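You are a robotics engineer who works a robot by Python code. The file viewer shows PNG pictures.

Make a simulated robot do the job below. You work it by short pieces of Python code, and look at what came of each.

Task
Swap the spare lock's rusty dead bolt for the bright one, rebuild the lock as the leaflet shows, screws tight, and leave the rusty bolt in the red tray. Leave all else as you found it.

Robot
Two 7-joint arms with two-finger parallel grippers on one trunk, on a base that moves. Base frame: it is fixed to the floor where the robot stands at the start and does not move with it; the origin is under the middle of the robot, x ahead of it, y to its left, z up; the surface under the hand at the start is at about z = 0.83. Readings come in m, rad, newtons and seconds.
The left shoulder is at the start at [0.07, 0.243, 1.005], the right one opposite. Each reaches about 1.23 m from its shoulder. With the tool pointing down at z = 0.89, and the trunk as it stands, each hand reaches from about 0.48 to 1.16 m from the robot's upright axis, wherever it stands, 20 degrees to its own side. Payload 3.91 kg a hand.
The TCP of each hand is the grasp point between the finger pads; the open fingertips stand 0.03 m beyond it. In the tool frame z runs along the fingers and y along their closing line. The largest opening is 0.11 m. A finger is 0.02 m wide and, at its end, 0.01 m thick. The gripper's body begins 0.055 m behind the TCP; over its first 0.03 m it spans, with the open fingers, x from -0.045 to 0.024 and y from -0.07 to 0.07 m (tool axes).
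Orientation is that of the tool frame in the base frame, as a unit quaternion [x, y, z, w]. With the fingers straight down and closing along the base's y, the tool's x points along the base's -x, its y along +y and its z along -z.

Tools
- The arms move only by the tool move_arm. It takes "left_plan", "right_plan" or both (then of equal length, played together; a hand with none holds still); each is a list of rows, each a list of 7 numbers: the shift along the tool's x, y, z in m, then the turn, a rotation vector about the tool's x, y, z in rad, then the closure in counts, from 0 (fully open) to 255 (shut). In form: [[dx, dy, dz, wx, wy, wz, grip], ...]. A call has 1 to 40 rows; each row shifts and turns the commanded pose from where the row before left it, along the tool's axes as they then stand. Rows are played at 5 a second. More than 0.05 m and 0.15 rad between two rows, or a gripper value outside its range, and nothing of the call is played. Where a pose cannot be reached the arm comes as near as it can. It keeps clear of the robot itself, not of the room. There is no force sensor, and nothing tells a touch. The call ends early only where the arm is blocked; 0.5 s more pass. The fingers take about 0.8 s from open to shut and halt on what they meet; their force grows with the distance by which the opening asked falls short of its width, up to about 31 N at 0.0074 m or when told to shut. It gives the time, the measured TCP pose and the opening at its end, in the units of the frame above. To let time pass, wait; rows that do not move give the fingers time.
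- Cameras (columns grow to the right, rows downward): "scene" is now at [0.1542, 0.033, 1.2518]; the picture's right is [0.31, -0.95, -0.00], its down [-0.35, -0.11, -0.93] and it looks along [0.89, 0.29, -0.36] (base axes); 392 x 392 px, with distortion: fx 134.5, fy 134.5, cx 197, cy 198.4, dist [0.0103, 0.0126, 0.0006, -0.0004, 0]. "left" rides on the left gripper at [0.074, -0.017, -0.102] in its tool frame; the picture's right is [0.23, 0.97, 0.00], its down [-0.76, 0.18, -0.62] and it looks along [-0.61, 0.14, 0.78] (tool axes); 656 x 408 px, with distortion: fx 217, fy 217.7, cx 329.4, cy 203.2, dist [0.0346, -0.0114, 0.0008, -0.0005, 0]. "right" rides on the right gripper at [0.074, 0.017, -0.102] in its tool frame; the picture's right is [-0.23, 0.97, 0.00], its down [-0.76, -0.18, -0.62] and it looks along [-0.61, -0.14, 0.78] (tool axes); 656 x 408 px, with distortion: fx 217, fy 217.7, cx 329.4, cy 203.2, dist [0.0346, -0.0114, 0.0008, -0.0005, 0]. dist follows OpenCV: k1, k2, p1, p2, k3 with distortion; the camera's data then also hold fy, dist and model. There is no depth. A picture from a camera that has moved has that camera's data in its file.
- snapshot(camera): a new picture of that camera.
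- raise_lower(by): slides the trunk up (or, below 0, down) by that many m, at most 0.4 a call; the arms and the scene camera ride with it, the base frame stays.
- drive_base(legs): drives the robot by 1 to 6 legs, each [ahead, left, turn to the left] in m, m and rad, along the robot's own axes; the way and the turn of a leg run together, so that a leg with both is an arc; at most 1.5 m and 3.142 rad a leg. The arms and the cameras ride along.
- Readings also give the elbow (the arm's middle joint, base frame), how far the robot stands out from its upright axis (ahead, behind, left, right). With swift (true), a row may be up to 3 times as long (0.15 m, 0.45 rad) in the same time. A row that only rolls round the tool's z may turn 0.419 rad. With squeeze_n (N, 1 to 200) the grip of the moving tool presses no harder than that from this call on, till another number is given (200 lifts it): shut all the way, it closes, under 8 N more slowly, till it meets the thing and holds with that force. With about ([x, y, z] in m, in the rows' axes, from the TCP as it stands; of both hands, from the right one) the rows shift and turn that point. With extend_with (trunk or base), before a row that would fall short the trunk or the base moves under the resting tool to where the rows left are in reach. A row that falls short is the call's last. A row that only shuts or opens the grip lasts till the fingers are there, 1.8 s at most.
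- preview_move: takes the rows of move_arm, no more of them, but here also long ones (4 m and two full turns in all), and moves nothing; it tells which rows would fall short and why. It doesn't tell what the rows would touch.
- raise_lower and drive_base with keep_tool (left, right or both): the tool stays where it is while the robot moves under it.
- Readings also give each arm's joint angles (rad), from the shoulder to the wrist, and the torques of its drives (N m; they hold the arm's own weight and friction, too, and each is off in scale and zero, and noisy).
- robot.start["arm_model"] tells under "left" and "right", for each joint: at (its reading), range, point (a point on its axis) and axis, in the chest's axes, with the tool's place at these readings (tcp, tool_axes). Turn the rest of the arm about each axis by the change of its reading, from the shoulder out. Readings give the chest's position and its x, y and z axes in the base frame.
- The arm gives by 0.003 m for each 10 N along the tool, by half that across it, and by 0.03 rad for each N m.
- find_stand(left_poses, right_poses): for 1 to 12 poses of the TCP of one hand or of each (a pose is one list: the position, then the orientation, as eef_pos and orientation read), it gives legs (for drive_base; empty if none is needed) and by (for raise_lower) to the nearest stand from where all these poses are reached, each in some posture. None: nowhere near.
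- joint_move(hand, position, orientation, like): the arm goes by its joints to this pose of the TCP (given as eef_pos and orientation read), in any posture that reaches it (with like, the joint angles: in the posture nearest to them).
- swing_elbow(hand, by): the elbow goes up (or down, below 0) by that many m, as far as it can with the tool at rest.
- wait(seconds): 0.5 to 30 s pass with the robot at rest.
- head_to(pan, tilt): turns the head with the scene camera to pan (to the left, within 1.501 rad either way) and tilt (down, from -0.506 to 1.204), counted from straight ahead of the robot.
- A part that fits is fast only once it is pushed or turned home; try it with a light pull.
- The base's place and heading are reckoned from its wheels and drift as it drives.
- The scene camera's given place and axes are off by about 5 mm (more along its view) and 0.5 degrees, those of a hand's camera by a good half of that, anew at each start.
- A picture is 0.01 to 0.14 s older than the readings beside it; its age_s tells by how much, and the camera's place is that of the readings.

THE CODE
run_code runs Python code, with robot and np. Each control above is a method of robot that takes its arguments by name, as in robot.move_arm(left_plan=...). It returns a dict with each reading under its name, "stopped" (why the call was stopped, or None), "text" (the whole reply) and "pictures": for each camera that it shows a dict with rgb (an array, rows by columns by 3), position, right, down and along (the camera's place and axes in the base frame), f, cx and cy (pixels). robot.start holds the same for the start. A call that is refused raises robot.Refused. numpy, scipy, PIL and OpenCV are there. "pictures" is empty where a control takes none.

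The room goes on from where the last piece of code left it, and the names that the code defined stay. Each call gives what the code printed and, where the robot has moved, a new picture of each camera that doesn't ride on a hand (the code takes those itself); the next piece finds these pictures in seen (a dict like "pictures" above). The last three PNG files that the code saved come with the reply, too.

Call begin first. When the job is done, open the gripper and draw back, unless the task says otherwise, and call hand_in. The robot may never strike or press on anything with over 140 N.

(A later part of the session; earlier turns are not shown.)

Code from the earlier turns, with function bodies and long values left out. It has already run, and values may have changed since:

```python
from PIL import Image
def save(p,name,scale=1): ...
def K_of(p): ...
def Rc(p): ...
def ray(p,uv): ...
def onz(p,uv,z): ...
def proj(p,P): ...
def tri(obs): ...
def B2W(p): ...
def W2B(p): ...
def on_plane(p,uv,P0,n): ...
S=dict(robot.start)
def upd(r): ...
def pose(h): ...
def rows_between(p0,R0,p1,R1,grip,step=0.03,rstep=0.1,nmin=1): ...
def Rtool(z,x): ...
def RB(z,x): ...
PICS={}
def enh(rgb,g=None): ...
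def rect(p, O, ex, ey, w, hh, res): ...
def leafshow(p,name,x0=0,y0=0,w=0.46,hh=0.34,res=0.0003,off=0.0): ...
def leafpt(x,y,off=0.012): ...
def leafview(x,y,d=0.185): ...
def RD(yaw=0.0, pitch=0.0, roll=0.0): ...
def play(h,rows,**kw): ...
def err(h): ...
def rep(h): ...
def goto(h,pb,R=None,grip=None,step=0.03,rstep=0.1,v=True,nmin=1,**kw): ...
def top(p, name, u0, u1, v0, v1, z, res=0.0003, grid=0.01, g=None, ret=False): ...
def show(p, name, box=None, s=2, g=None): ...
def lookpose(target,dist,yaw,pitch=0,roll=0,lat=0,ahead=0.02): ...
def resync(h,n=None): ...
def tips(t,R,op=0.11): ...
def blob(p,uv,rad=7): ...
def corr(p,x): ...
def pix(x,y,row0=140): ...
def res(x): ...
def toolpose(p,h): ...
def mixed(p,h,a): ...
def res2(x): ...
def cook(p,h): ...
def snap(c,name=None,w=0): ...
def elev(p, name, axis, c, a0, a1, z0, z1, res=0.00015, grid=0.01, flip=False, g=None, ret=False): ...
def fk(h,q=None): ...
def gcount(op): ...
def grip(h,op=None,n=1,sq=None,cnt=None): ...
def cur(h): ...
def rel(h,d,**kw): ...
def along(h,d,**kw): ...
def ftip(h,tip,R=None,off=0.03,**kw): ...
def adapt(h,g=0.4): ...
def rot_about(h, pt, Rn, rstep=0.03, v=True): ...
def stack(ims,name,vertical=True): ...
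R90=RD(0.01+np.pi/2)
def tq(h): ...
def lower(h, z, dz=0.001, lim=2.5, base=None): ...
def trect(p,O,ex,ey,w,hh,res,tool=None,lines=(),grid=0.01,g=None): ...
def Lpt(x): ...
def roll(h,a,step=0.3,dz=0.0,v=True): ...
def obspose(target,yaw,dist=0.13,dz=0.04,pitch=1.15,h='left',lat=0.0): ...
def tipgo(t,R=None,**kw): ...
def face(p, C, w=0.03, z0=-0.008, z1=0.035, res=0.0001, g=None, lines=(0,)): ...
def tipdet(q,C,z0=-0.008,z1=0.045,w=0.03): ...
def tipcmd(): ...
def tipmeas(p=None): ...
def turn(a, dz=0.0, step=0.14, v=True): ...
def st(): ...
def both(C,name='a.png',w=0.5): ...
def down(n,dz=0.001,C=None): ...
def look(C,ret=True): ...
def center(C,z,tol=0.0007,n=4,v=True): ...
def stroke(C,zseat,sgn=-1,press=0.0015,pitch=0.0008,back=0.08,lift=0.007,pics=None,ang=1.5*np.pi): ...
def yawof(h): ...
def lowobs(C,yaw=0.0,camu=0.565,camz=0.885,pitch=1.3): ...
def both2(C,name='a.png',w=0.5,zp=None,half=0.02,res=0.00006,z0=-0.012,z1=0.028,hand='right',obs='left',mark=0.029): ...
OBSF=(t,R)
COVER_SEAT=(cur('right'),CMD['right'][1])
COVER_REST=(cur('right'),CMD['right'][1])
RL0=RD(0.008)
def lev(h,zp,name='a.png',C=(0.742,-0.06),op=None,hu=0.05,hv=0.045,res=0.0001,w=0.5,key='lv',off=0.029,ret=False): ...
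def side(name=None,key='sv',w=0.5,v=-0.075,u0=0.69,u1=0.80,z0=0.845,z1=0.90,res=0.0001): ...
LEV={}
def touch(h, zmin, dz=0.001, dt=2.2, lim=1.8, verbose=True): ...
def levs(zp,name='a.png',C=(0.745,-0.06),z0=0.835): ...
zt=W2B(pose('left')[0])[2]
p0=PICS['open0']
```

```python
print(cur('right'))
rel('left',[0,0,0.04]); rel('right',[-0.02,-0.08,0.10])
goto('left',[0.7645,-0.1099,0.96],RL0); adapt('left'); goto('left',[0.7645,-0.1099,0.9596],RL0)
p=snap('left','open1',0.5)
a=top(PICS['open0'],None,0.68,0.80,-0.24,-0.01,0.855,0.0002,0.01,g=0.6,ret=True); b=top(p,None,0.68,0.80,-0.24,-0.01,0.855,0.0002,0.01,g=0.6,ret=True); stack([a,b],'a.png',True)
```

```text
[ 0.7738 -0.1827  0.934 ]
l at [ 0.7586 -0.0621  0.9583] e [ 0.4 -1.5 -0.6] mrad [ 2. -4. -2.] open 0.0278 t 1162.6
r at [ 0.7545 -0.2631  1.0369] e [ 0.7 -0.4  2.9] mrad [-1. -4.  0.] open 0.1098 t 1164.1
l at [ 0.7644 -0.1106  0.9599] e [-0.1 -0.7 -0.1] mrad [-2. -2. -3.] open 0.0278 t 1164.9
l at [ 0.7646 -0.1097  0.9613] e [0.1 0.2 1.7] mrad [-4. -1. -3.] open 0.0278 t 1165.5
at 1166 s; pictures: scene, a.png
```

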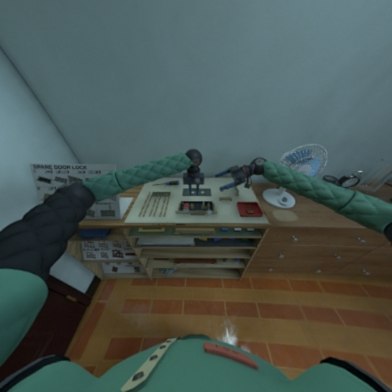

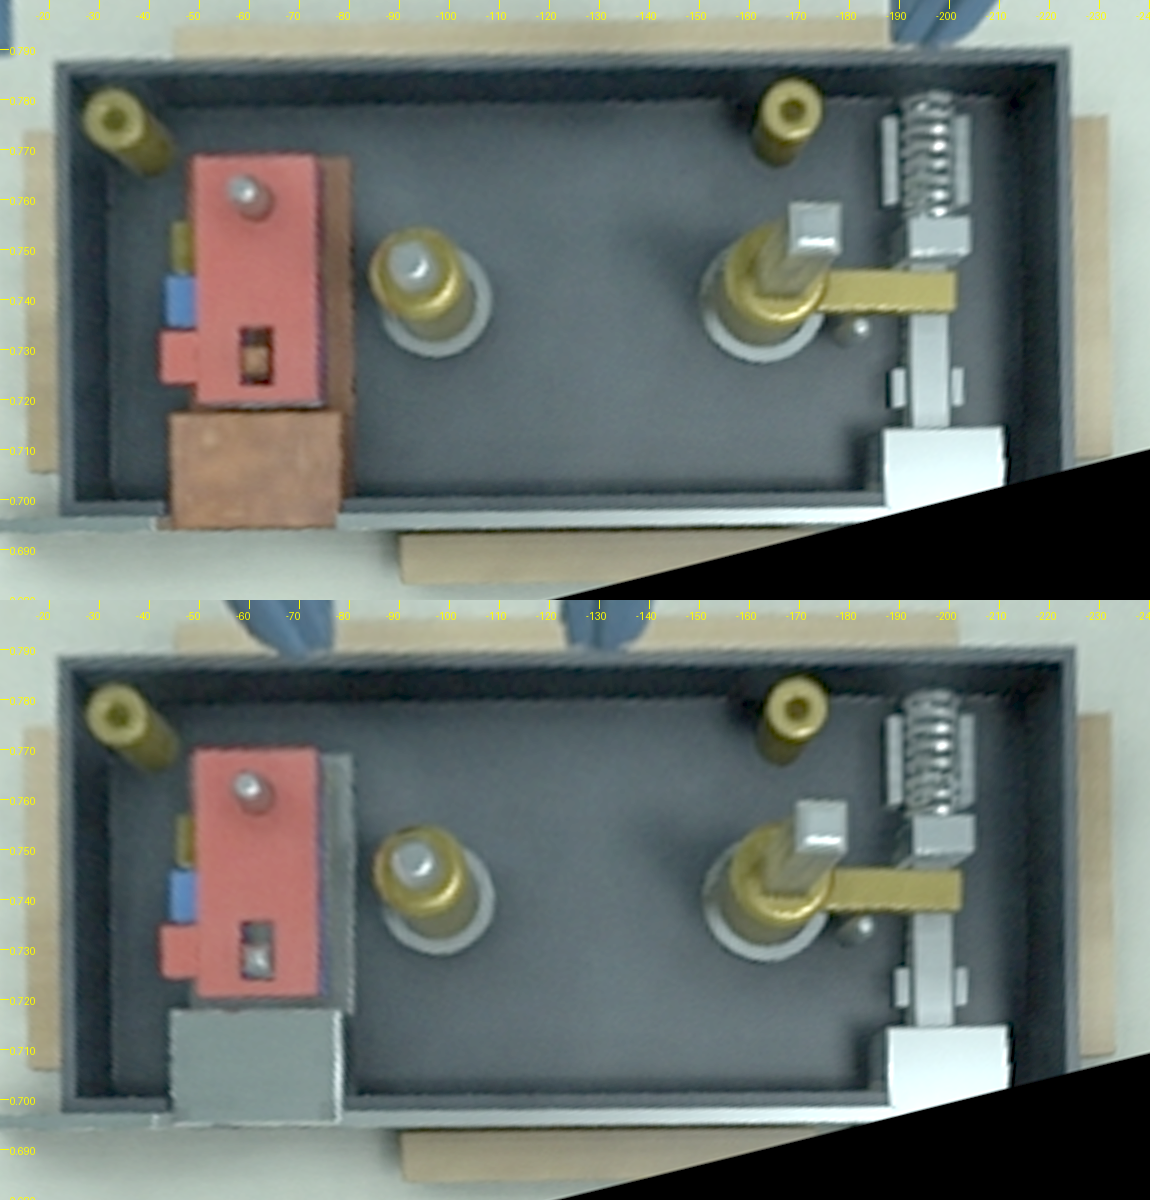

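```python
ims=[Image.fromarray(PICS[k]['rgb']) for k in ('leaf1','leaf2','leaf3','leaf4','leaf5','leaf6')]
W=Image.new('RGB',(656*2,408*3))
for i,im in enumerate(ims): W.paste(im,((i%2)*656,(i//2)*408))
W.save('a.png')
```

```text
at 1166 s; pictures: a.png
```

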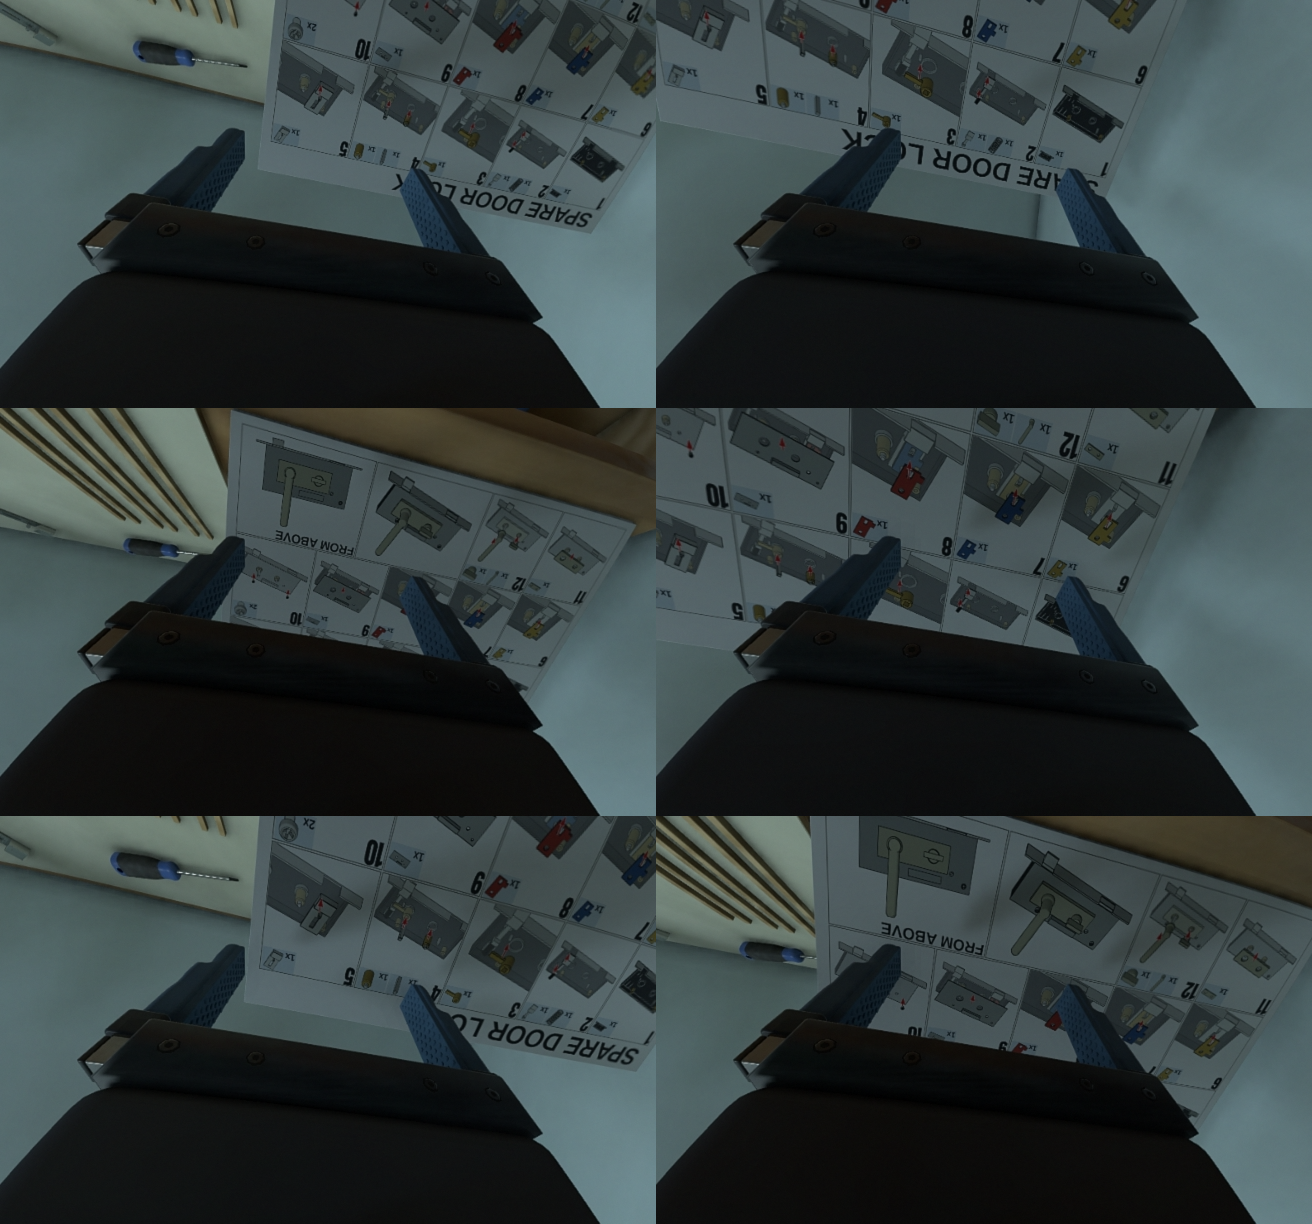

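```python
print(OBSF[0], W2B(OBSF[1].apply([0,0,1])), COVER_REST, COVER_SEAT)
for k in ('cover_on','cover_onL','cov1','cov2','cov3','cov3L','cover_rest'):
    p=PICS[k]; print(k,p['hand'],W2B(p['tool'][0]),W2B(p['tool'][1].apply([0,0,1])),W2B(p['position']),p['open'])
ims=[Image.fromarray(PICS[k]['rgb'][::-1,::-1]) for k in ('cover_on','cover_onL','cov1','cov2','cov3L','cover_rest')]
W=Image.new('RGB',(656*2,408*3))
for i,im in enumerate(ims): W.paste(im,((i%2)*656,(i//2)*408))
W.save('a.png')
print(S['right_joint angles'],S['left_joint angles'])
```

```text
[ 0.6615 -0.1246  0.932 ] [ 0.949  -0.     -0.3153] (array([ 0.935 , -0.123 ,  0.8711]), Rotation.from_matrix(array([[ 0.3149, -0.9491,  0.0018],
                            [-0.9491, -0.3149, -0.0003],
                            [ 0.0008, -0.0016, -1.    ]]))) (array([ 0.7773, -0.1228,  0.8911]), Rotation.from_matrix(array([[ 0.3146, -0.9492, -0.    ],
                            [-0.9492, -0.3146,  0.    ],
                            [-0.    ,  0.    , -1.    ]])))
cover_on right [ 0.7755 -0.1218  0.9647] [-0.0011 -0.0002 -1.    ] [ 0.7596 -0.1948  1.0718] 0.0222
cover_onL left [ 0.6617 -0.1227  0.9293] [ 0.9496 -0.0002 -0.3135] [ 0.5416 -0.1384  0.8943] 0.1098
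cov1 right [ 0.7769 -0.1239  0.8918] [ 0.0004 -0.0015 -1.    ] [ 0.7611 -0.1968  0.9989] 0.0115
cov2 right [ 0.7775 -0.1239  0.8968] [ 0.0033 -0.0027 -1.    ] [ 0.7614 -0.1967  1.004 ] 0.0115
cov3 right [ 0.7772 -0.1231  0.9439] [ 0.0044 -0.0017 -1.    ] [ 0.7609 -0.196   1.0511] 0.0115
cov3L left [ 0.6618 -0.1226  0.9292] [ 0.9496 -0.0002 -0.3135] [ 0.5416 -0.1383  0.8942] 0.1098
cover_rest right [ 0.9344 -0.1244  0.95  ] [ 0.     -0.0017 -1.    ] [ 0.9186 -0.1973  1.0572] 0.0255
[1.164, 0.918, -1.201, 1.801, 2.372, -0.96, -1.176] [1.311, 0.499, -1.319, 1.758, 1.358, -1.721, 1.211]
at 1166 s; pictures: a.png
```

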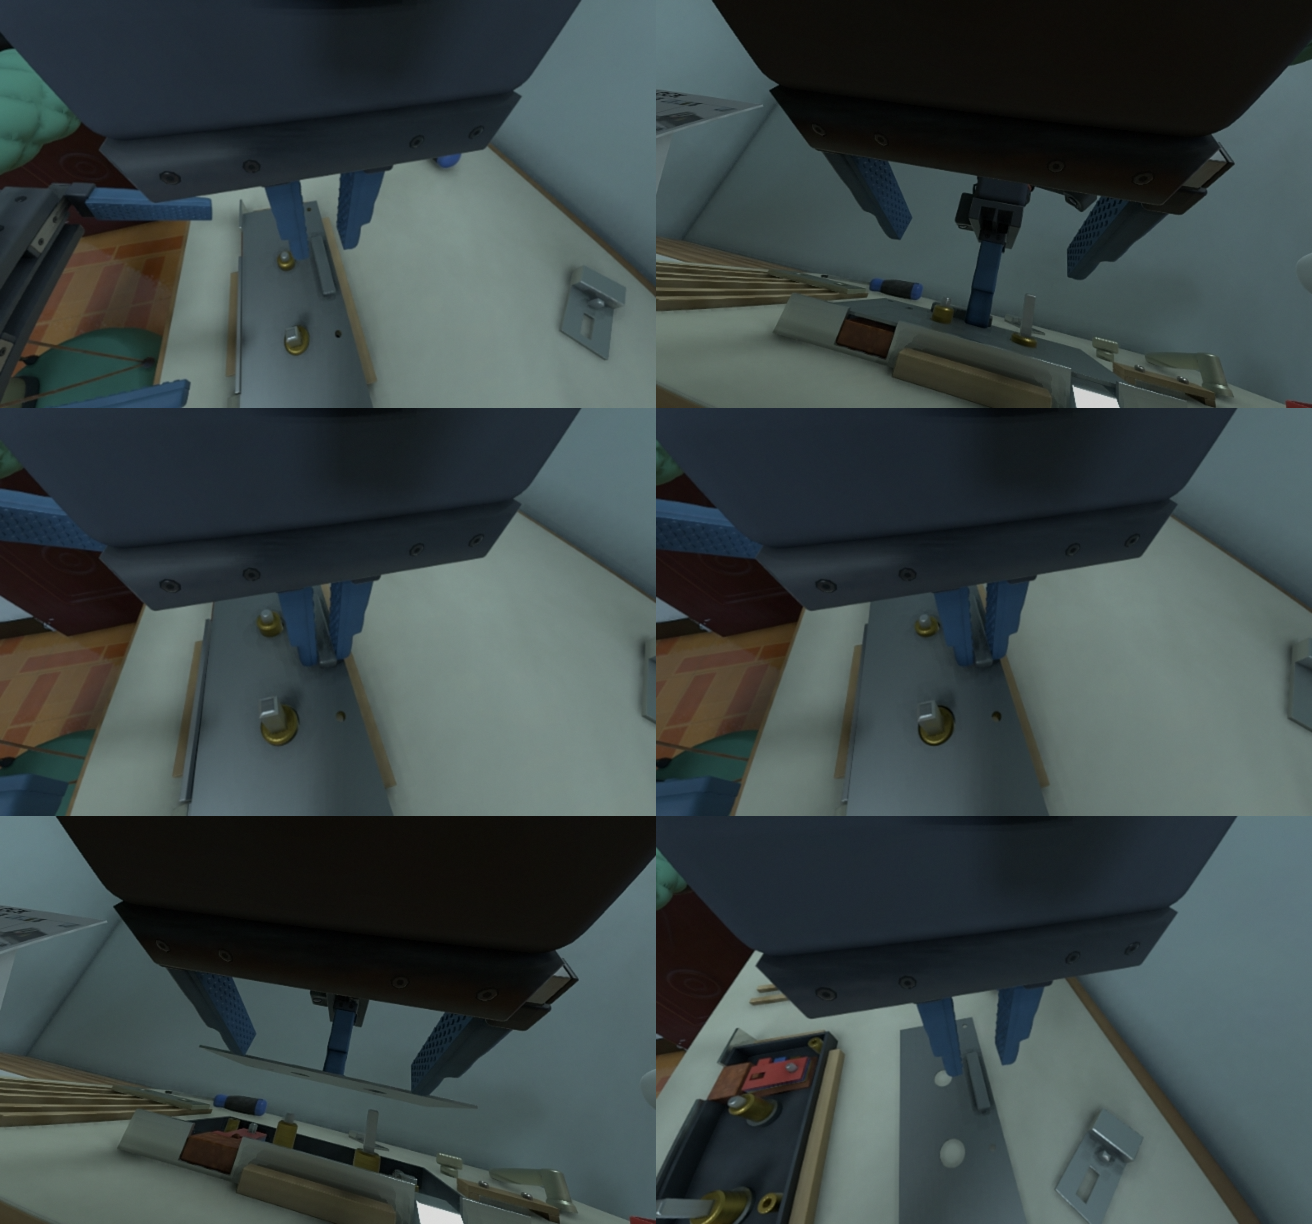

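```python
goto('left',[0.66,-0.12,1.0],RL0,grip=0); goto('left',[0.635,-0.1246,0.97],OBSF[1]); goto('left',[0.635,-0.1246,0.934],OBSF[1]); adapt('left')
print(fk('left').round(3))
goto('right',[0.84,-0.24,1.04],R90,grip=gcount(0.026)); goto('right',[0.935,-0.123,0.98],R90); goto('right',[0.935,-0.123,0.95],R90); adapt('right'); goto('right',[0.935,-0.1235,0.95],R90)
print(S['right_joint angles'])
p=snap('right','cr1',0.5)
a=top(PICS['cover_rest'],None,0.84,0.96,-0.24,-0.01,0.8415,0.0002,0.01,g=0.6,ret=True); b=top(p,None,0.84,0.96,-0.24,-0.01,0.8415,0.0002,0.01,g=0.6,ret=True); stack([a,b],'a.png',True)
```

```text
l at [ 0.6618 -0.1179  1.0026] e [1.8 2.1 2.6] mrad [-2. -2. -3.] open 0.11 t 1167.2
l at [ 0.6366 -0.1243  0.9712] e [1.6 0.3 1.2] mrad [-3.  0. -0.] open 0.11 t 1170.3
l at [ 0.6359 -0.1243  0.9335] e [ 0.9  0.3 -0.5] mrad [-3.  0. -0.] open 0.11 t 1171.1
[[ 0.069  0.021  1.207]
 [ 0.068  0.108  1.207]
 [ 0.202  0.193  1.172]
 [ 0.53   0.361  1.078]
 [ 0.526  0.201  1.042]
 [ 0.448 -0.127  0.999]
 [ 0.5   -0.127  0.983]
 [ 0.629 -0.127  0.942]]
r at [ 0.8396 -0.2422  1.0401] e [-0.4 -2.2  0.1] mrad [-5.  4. -3.] open 0.0257 t 1174.6
r at [ 0.9352 -0.1231  0.9782] e [ 0.2 -0.1 -1.8] mrad [-6.  5. -3.] open 0.0257 t 1176.9
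r at [ 0.9363 -0.1225  0.9497] e [ 1.3  0.5 -0.3] mrad [-6.  5. -3.] open 0.0257 t 1177.7
r at [ 0.9357 -0.1249  0.95  ] e [ 0.7 -1.4  0. ] mrad [ 4. -2. -2.] open 0.0257 t 1178.2
[1.567, 0.314, -1.688, 1.239, 1.597, -1.447, -0.649]
at 1179 s; pictures: scene, a.png
```

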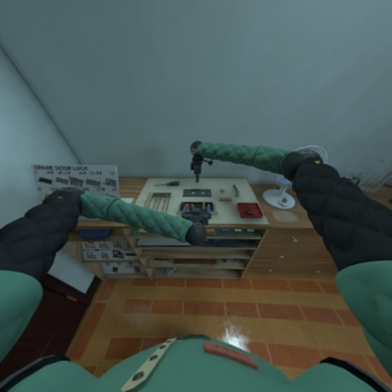

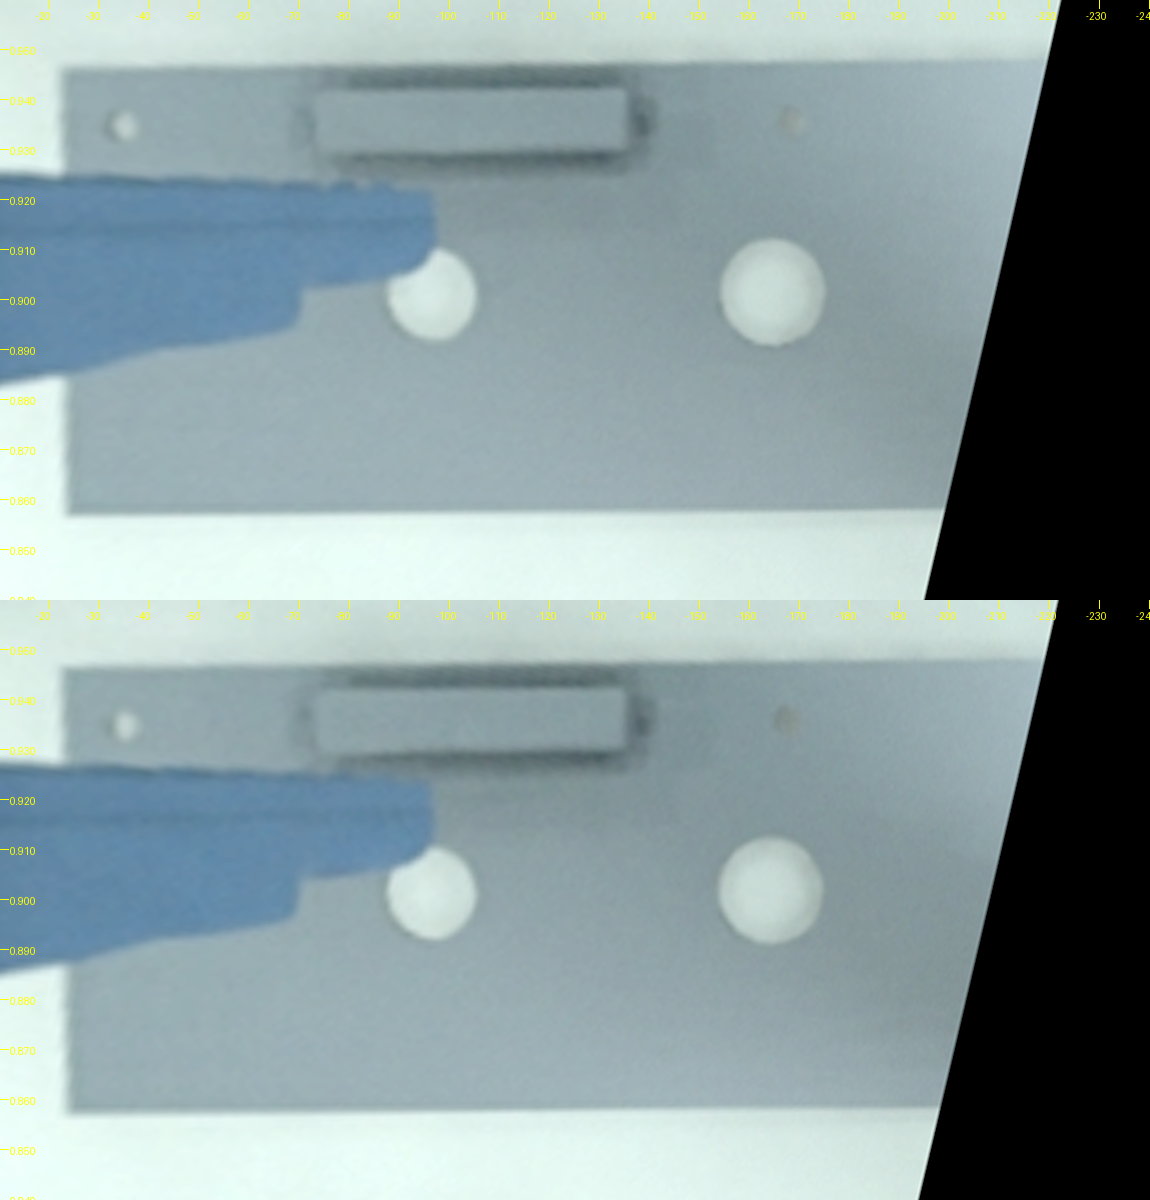

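```python
goto('right',[0.9352,-0.1235,0.89],R90,step=0.015); adapt('right'); goto('right',[0.9352,-0.1235,0.876],R90,step=0.004)
zt=touch('right',0.868,dz=0.001); print(zt)
lev('right',0.8415,'a.png',C=(0.91,-0.14),hu=0.06,hv=0.06,res=0.00015)
```

```text
r at [ 0.9342 -0.1262  0.8904] e [-1.  -2.7  0.4] mrad [ 4. -5. -2.] open 0.0257 t 1180.3
r at [ 0.9353 -0.1257  0.8777] e [ 0.1 -2.2  1.7] mrad [ 4. -2. -2.] open 0.0257 t 1181.4
  cmd 0.8750 meas 0.8759  dT 0.7 -1.9 de -0.8
  cmd 0.8740 meas 0.8745  dT 0.4 -0.6 de -1.2
  cmd 0.8730 meas 0.8750  dT -0.9 1.3 de 0.7
  cmd 0.8720 meas 0.8726  dT 0.9 0.1 de -0.4
  cmd 0.8710 meas 0.8719  dT 0.9 -0.5 de -0.4
  cmd 0.8700 meas 0.8714  dT 1.9 0.8 de 0.3
  cmd 0.8690 meas 0.8714  dT 4.1 1.2 de 1.3
0.8702135416666666
fingertip centre [ 0.9347 -0.1236  0.8422] yaw 1.578203626680144
at 1186 s; pictures: scene, a.png
```

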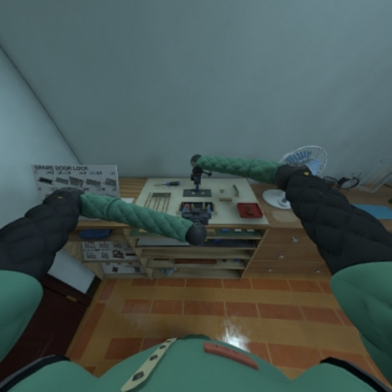

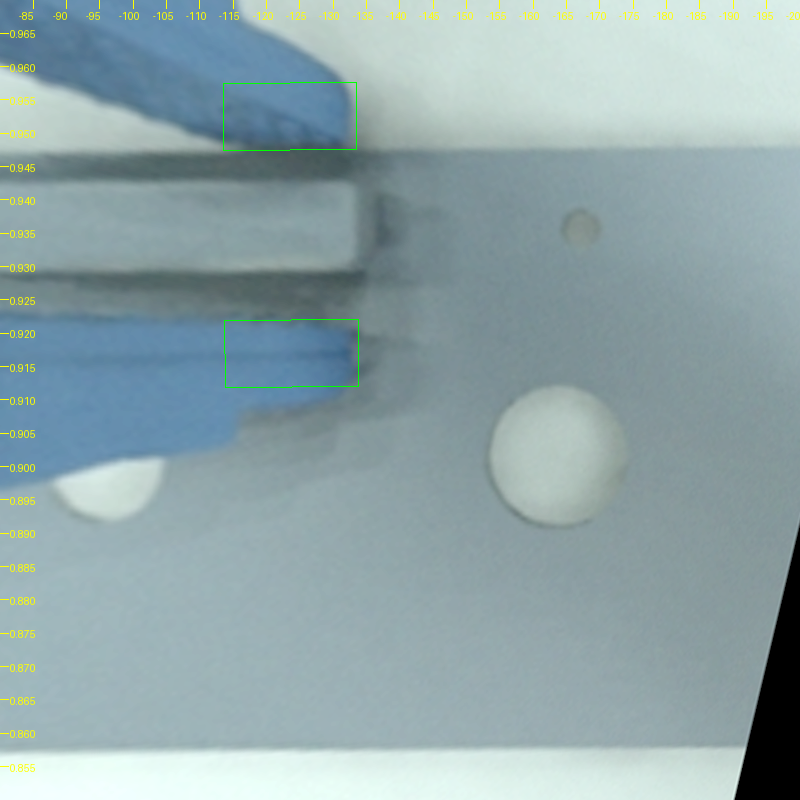

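```python
rel('right',[0.0005,0,0.0019]); grip('right',cnt=255,sq=200); rel('right',[0,0,0.006],step=0.002); rel('right',[0,0,0.072],step=0.012); adapt('right')
p=snap('right','cr2',0.5); q=snap('left','cr2L')
zt=W2B(p['tool'][0])[2]; print(W2B(p['tool'][0]))
def inhand(p,zoff,u0=-0.09,u1=0.02,v0=-0.08,v1=0.06,res=0.0002):
    t=W2B(p['tool'][0]); return top(p,None,t[0]+u0,t[0]+u1,t[1]+v0,t[1]+v1,t[2]-zoff,res,0.01,g=0.6,ret=True)
stack([inhand(PICS['cov3'],0.03),inhand(p,0.03)],'a.png',False); show(q,'b.png')
```

```text
r at [ 0.9362 -0.1249  0.8719] e [ 0.5 -1.4  1. ] mrad [3. 2. 4.] open 0.0256 t 1186.3
r at [ 0.9367 -0.1246  0.8712] e [ 1.  -1.1  0.3] mrad [ 3. -0.  7.] open 0.0118 t 1186.8
r at [ 0.9355 -0.1247  0.8763] e [-0.2 -1.2 -0.6] mrad [ 2. -3.  7.] open 0.0118 t 1187.9
r at [ 0.9345 -0.1243  0.9503] e [-1.2 -0.8  1.4] mrad [ 2. -3.  7.] open 0.0118 t 1189.6
[ 0.9348 -0.125   0.9497]
at 1190 s; pictures: scene, a.png, b.png
```

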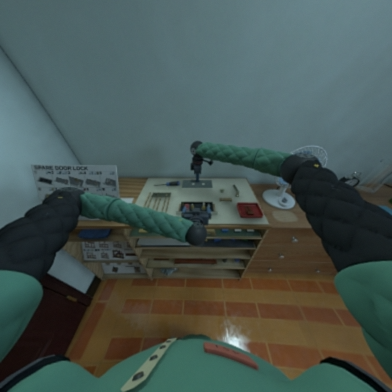

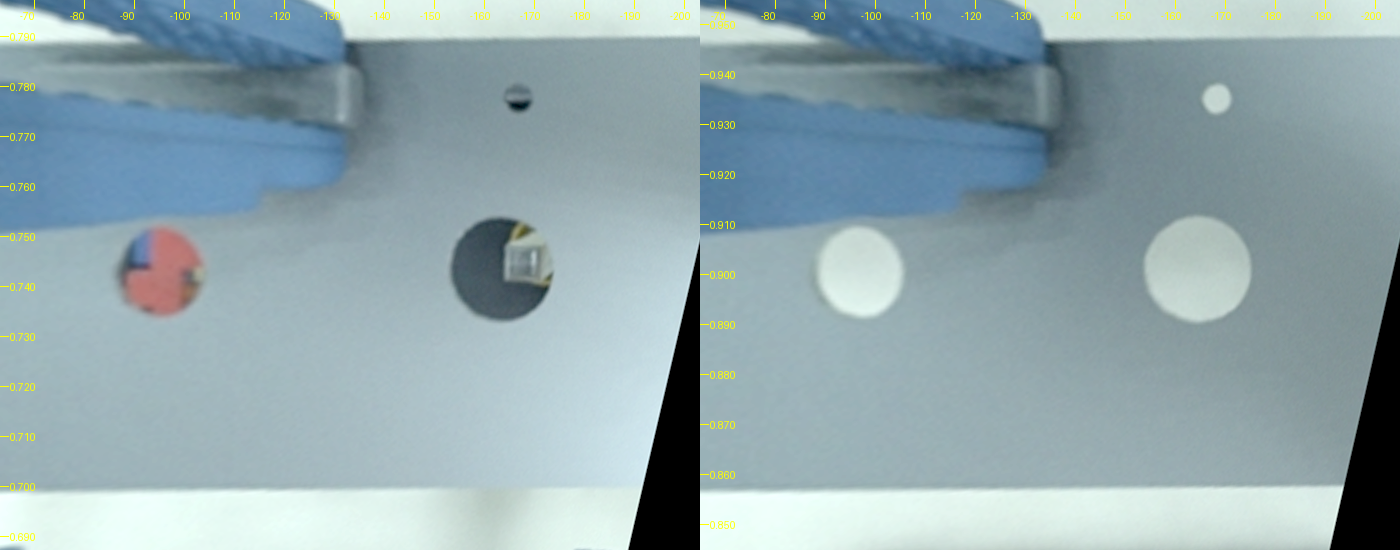

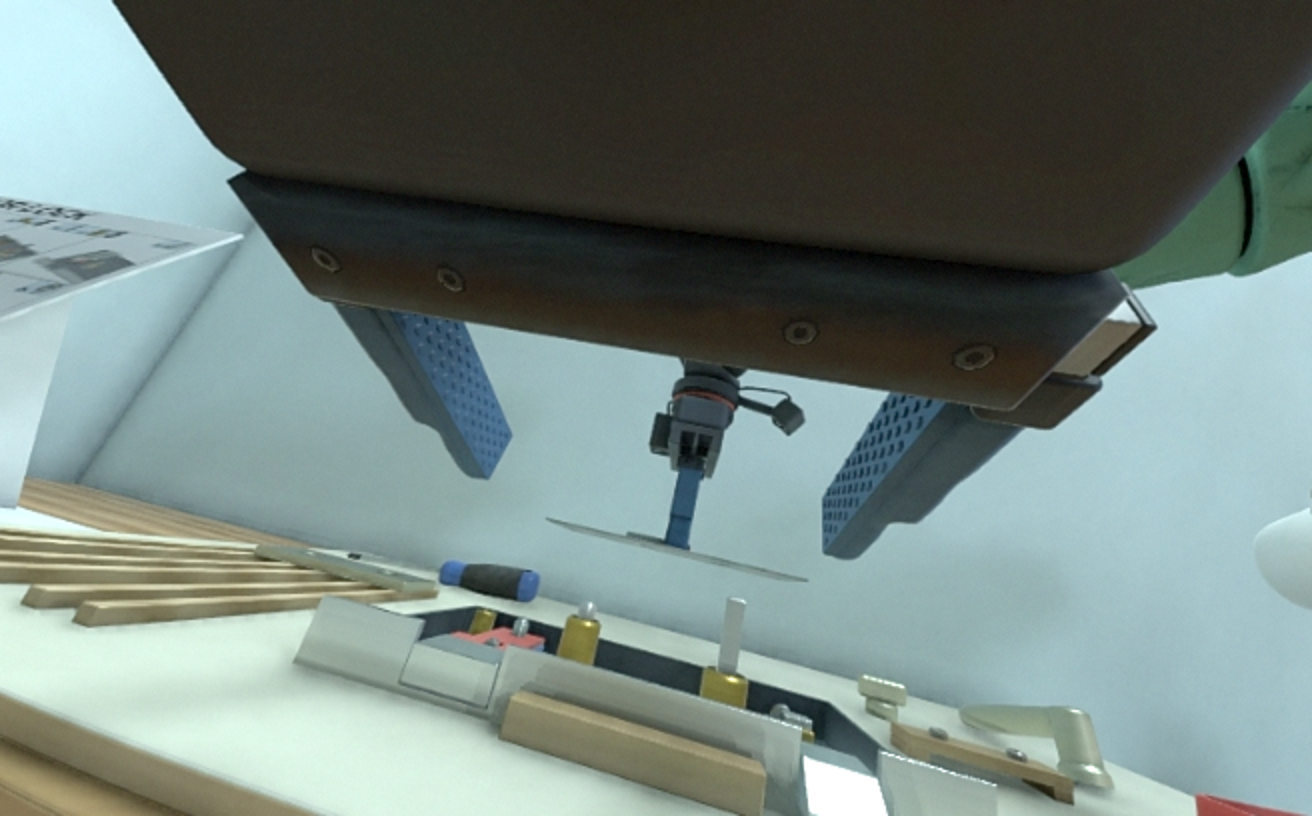

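```python
goto('right',[0.7770,-0.1243,0.95],R90,step=0.015); adapt('right'); goto('right',[0.7770,-0.1243,0.933],R90,step=0.005); adapt('right')
def covv(name='a.png',zoff=0.03):
    p=snap('right','cr3',0.5); q=snap('left','cr3L'); t=W2B(p['tool'][0]); print('tool',t,'yaw',yawof('right'))
    a=top(p,None,0.69,0.80,-0.20,-0.06,t[2]-zoff,0.00014,0.01,g=0.6,ret=True); b=elev(q,None,'u',0.742,-0.19,-0.05,0.85,0.92,0.00014,0.01,g=0.6,ret=True); stack([a,b],name,True)
covv()
```

```text
r at [ 0.7756 -0.1249  0.9504] e [-1.4 -0.6  0.4] mrad [-1.  2. -3.] open 0.0118 t 1192.6
r at [ 0.7771 -0.1253  0.9331] e [ 0.1 -1.   0.1] mrad [-1.  4. -3.] open 0.0118 t 1193.9
tool [ 0.778  -0.1256  0.9323] yaw 1.5794304287325684
at 1194 s; pictures: scene, a.png
```

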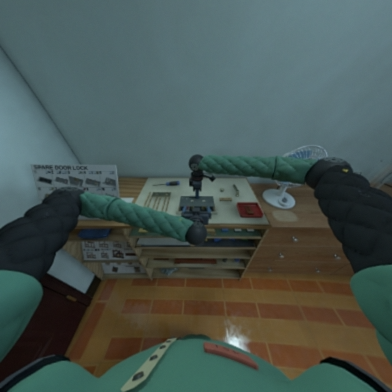

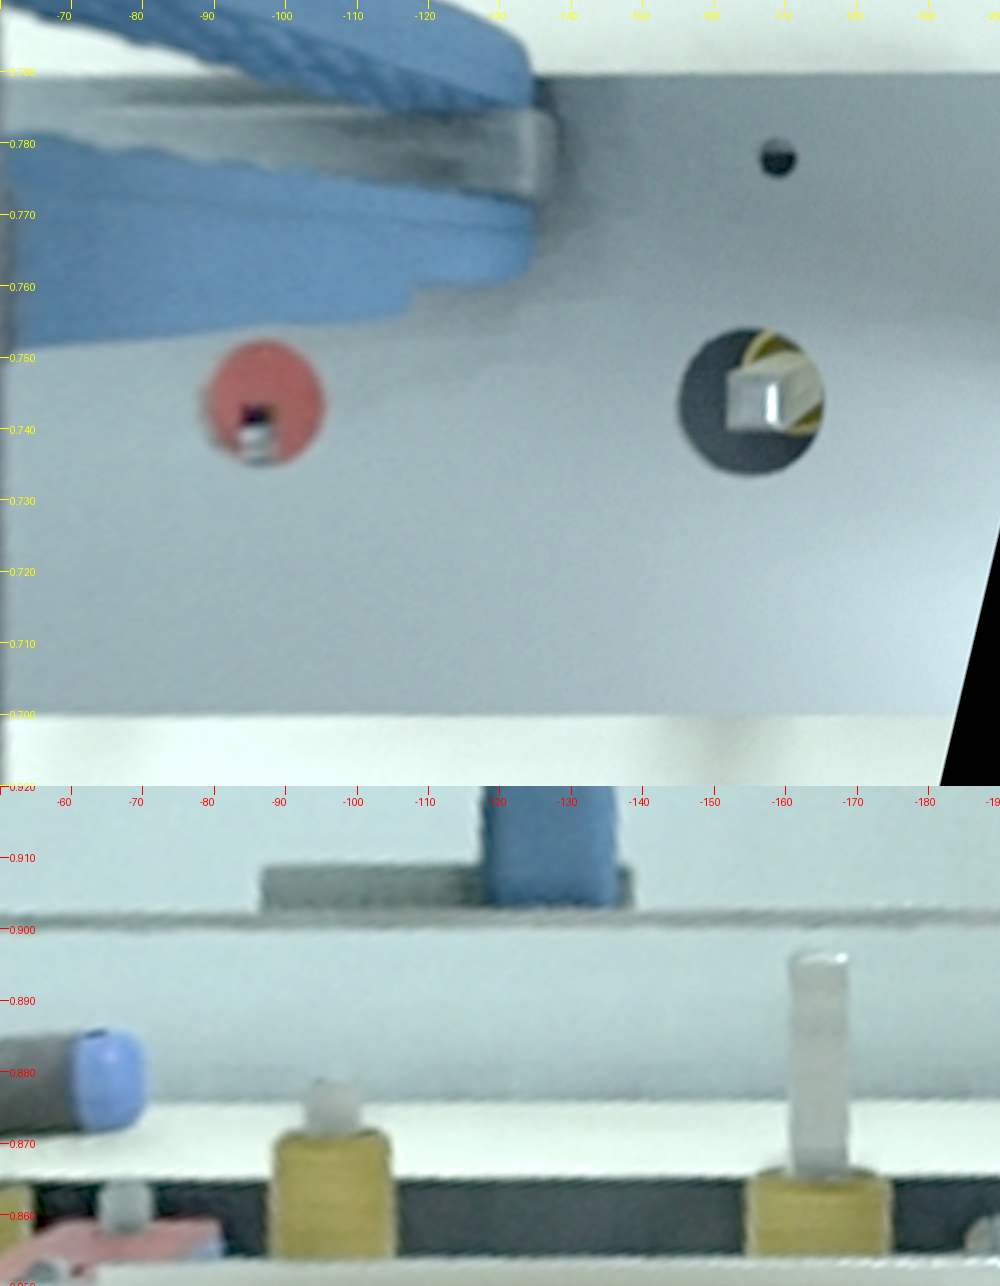

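```python
rel('right',[-0.0006,0.0005,-0.027],step=0.004); covv()
```

```text
r at [ 0.7767 -0.1236  0.9056] e [ 0.3  0.6 -0.4] mrad [-0.  3. -2.] open 0.0118 t 1196.2
tool [ 0.7773 -0.1239  0.9052] yaw 1.5794304287325684
at 1197 s; pictures: scene, a.png
```

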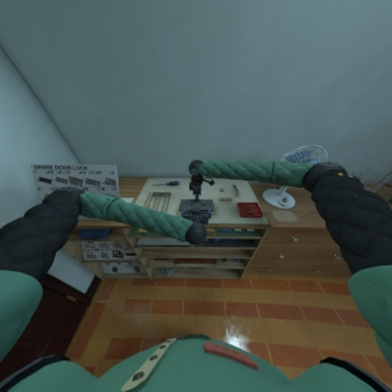

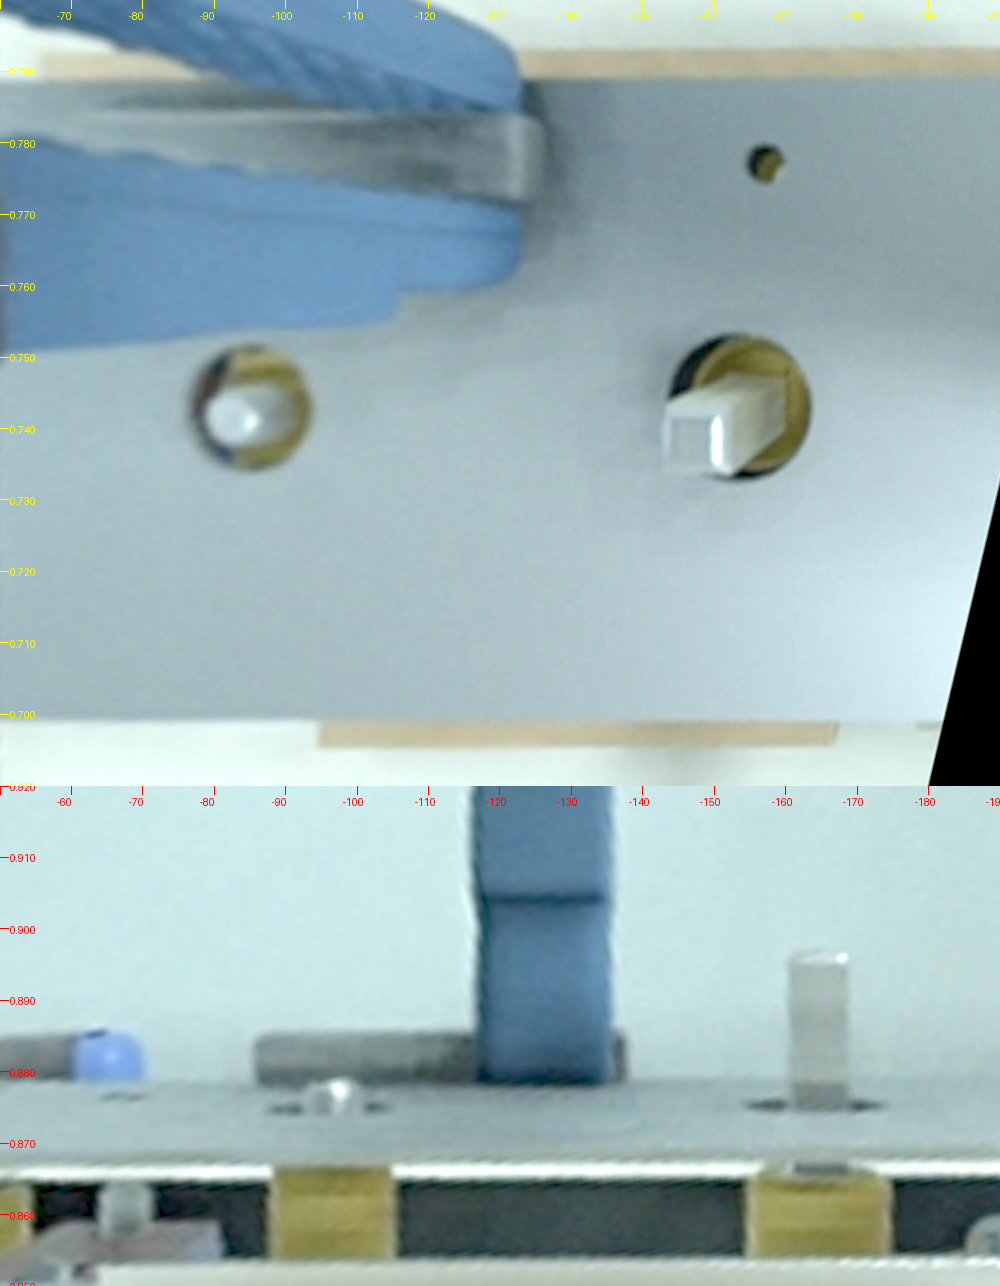

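```python
rel('right',[0,-0.0005,0],v=False); zt=touch('right',0.8965,dz=0.001); print(zt); covv()
```

```text
cmd 0.9050 meas 0.9050  dT -0.7 0.7 de 0.6
  cmd 0.9040 meas 0.9034  dT -1.8 0.9 de 0.0
  cmd 0.9030 meas 0.9036  dT 3.8 0.7 de 0.9
  cmd 0.9020 meas 0.9034  dT 3.0 2.6 de 1.8
0.9034823611111107
tool [ 0.7773 -0.1234  0.9009] yaw 1.5794304287325684
at 1199 s; pictures: scene, a.png
```

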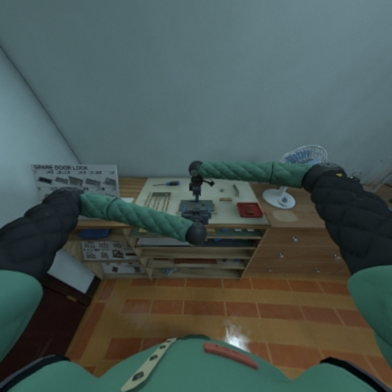

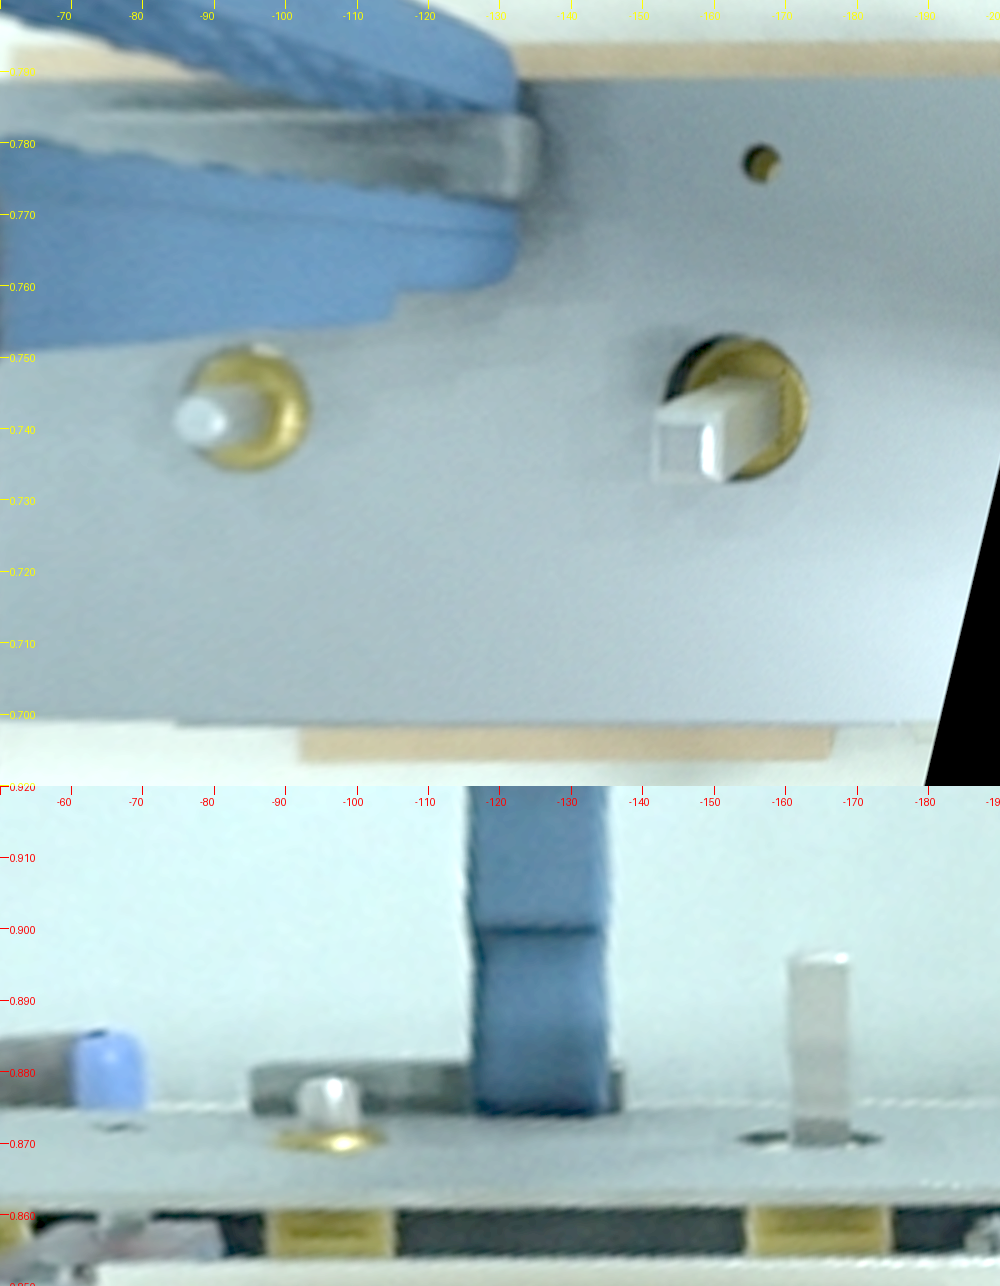

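```python
rel('right',[0,-0.0008,0],v=False); zt=touch('right',0.8885,dz=0.001); print(zt); covv()
```

```text
cmd 0.9010 meas 0.8999  dT -3.2 -0.8 de -1.2
  cmd 0.9000 meas 0.8996  dT -4.2 -1.0 de -0.5
  cmd 0.8990 meas 0.8982  dT -1.9 -1.1 de -0.3
  cmd 0.8980 meas 0.8981  dT 0.7 0.7 de 0.6
  cmd 0.8970 meas 0.8964  dT 1.4 0.8 de -0.1
  cmd 0.8960 meas 0.8964  dT -0.7 0.3 de 0.8
  cmd 0.8950 meas 0.8963  dT -0.5 1.4 de 1.7
  cmd 0.8940 meas 0.8947  dT -1.0 0.3 de 1.0
  cmd 0.8930 meas 0.8946  dT 1.2 1.7 de 1.7
  cmd 0.8920 meas 0.8937  dT -1.9 -0.2 de 1.7
  cmd 0.8910 meas 0.8922  dT 0.5 -0.1 de 1.1
  cmd 0.8900 meas 0.8919  dT 1.2 0.7 de 1.6
  cmd 0.8890 meas 0.8919  dT 4.4 4.0 de 2.6
0.891200677083333
tool [ 0.7762 -0.1256  0.8917] yaw 1.5794304287325684
at 1207 s; pictures: scene, a.png
```

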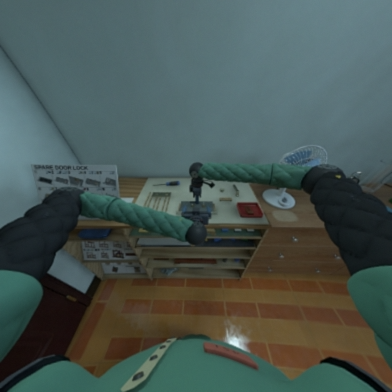

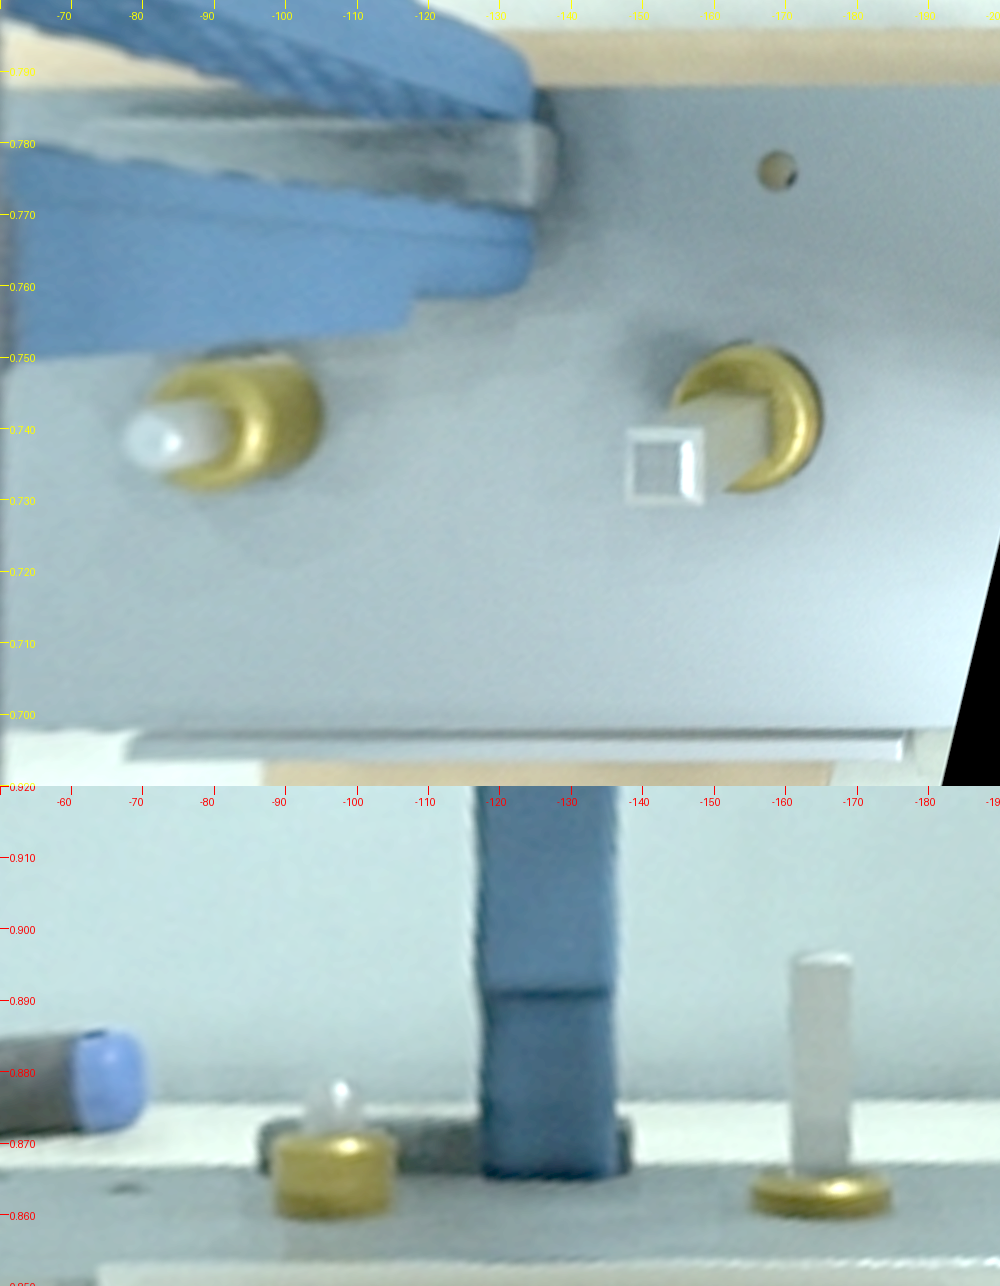

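```python
rel('right',[0,0,0.002]); p=snap('right','cr4',0.5)
def hv(p): return top(p,None,0.73,0.795,-0.19,-0.145,0.862,0.00007,0.005,g=0.6,ret=True)
stack([hv(PICS['cov1']),hv(p)],'a.png',False); print(W2B(p['tool'][0]),W2B(PICS['cov1']['tool'][0]))
```

```text
r at [ 0.7764 -0.1262  0.8919] e [-0.  -0.7  0.9] mrad [ 2.  2. -0.] open 0.0118 t 1207.3
[ 0.7763 -0.126   0.8918] [ 0.7769 -0.1239  0.8918]
at 1208 s; pictures: scene, a.png
```

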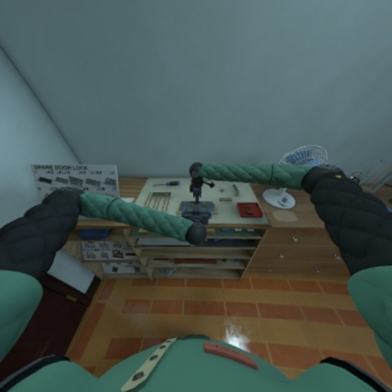

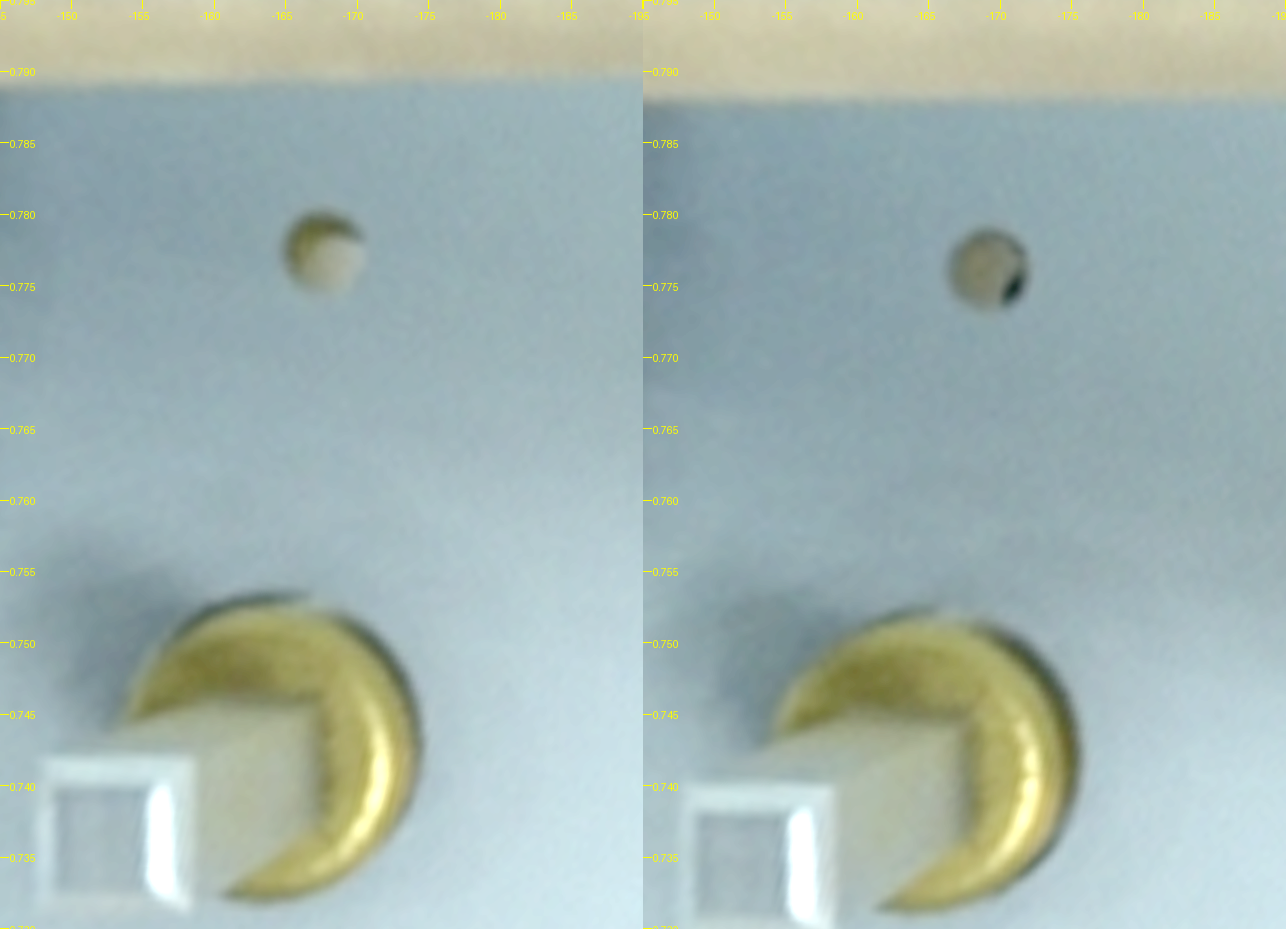

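```python
rel('right',[0.0005,0.0011,0.0003]); p=snap('right','cr4',0.5)
stack([hv(PICS['cov1']),hv(p)],'a.png',False); print(W2B(p['tool'][0]),W2B(PICS['cov1']['tool'][0]))
```

```text
r at [ 0.7769 -0.1252  0.8913] e [ 0.  -0.8 -0. ] mrad [-2.  4.  2.] open 0.0118 t 1208.8
[ 0.7772 -0.1249  0.8916] [ 0.7769 -0.1239  0.8918]
at 1210 s; pictures: scene, a.png
```

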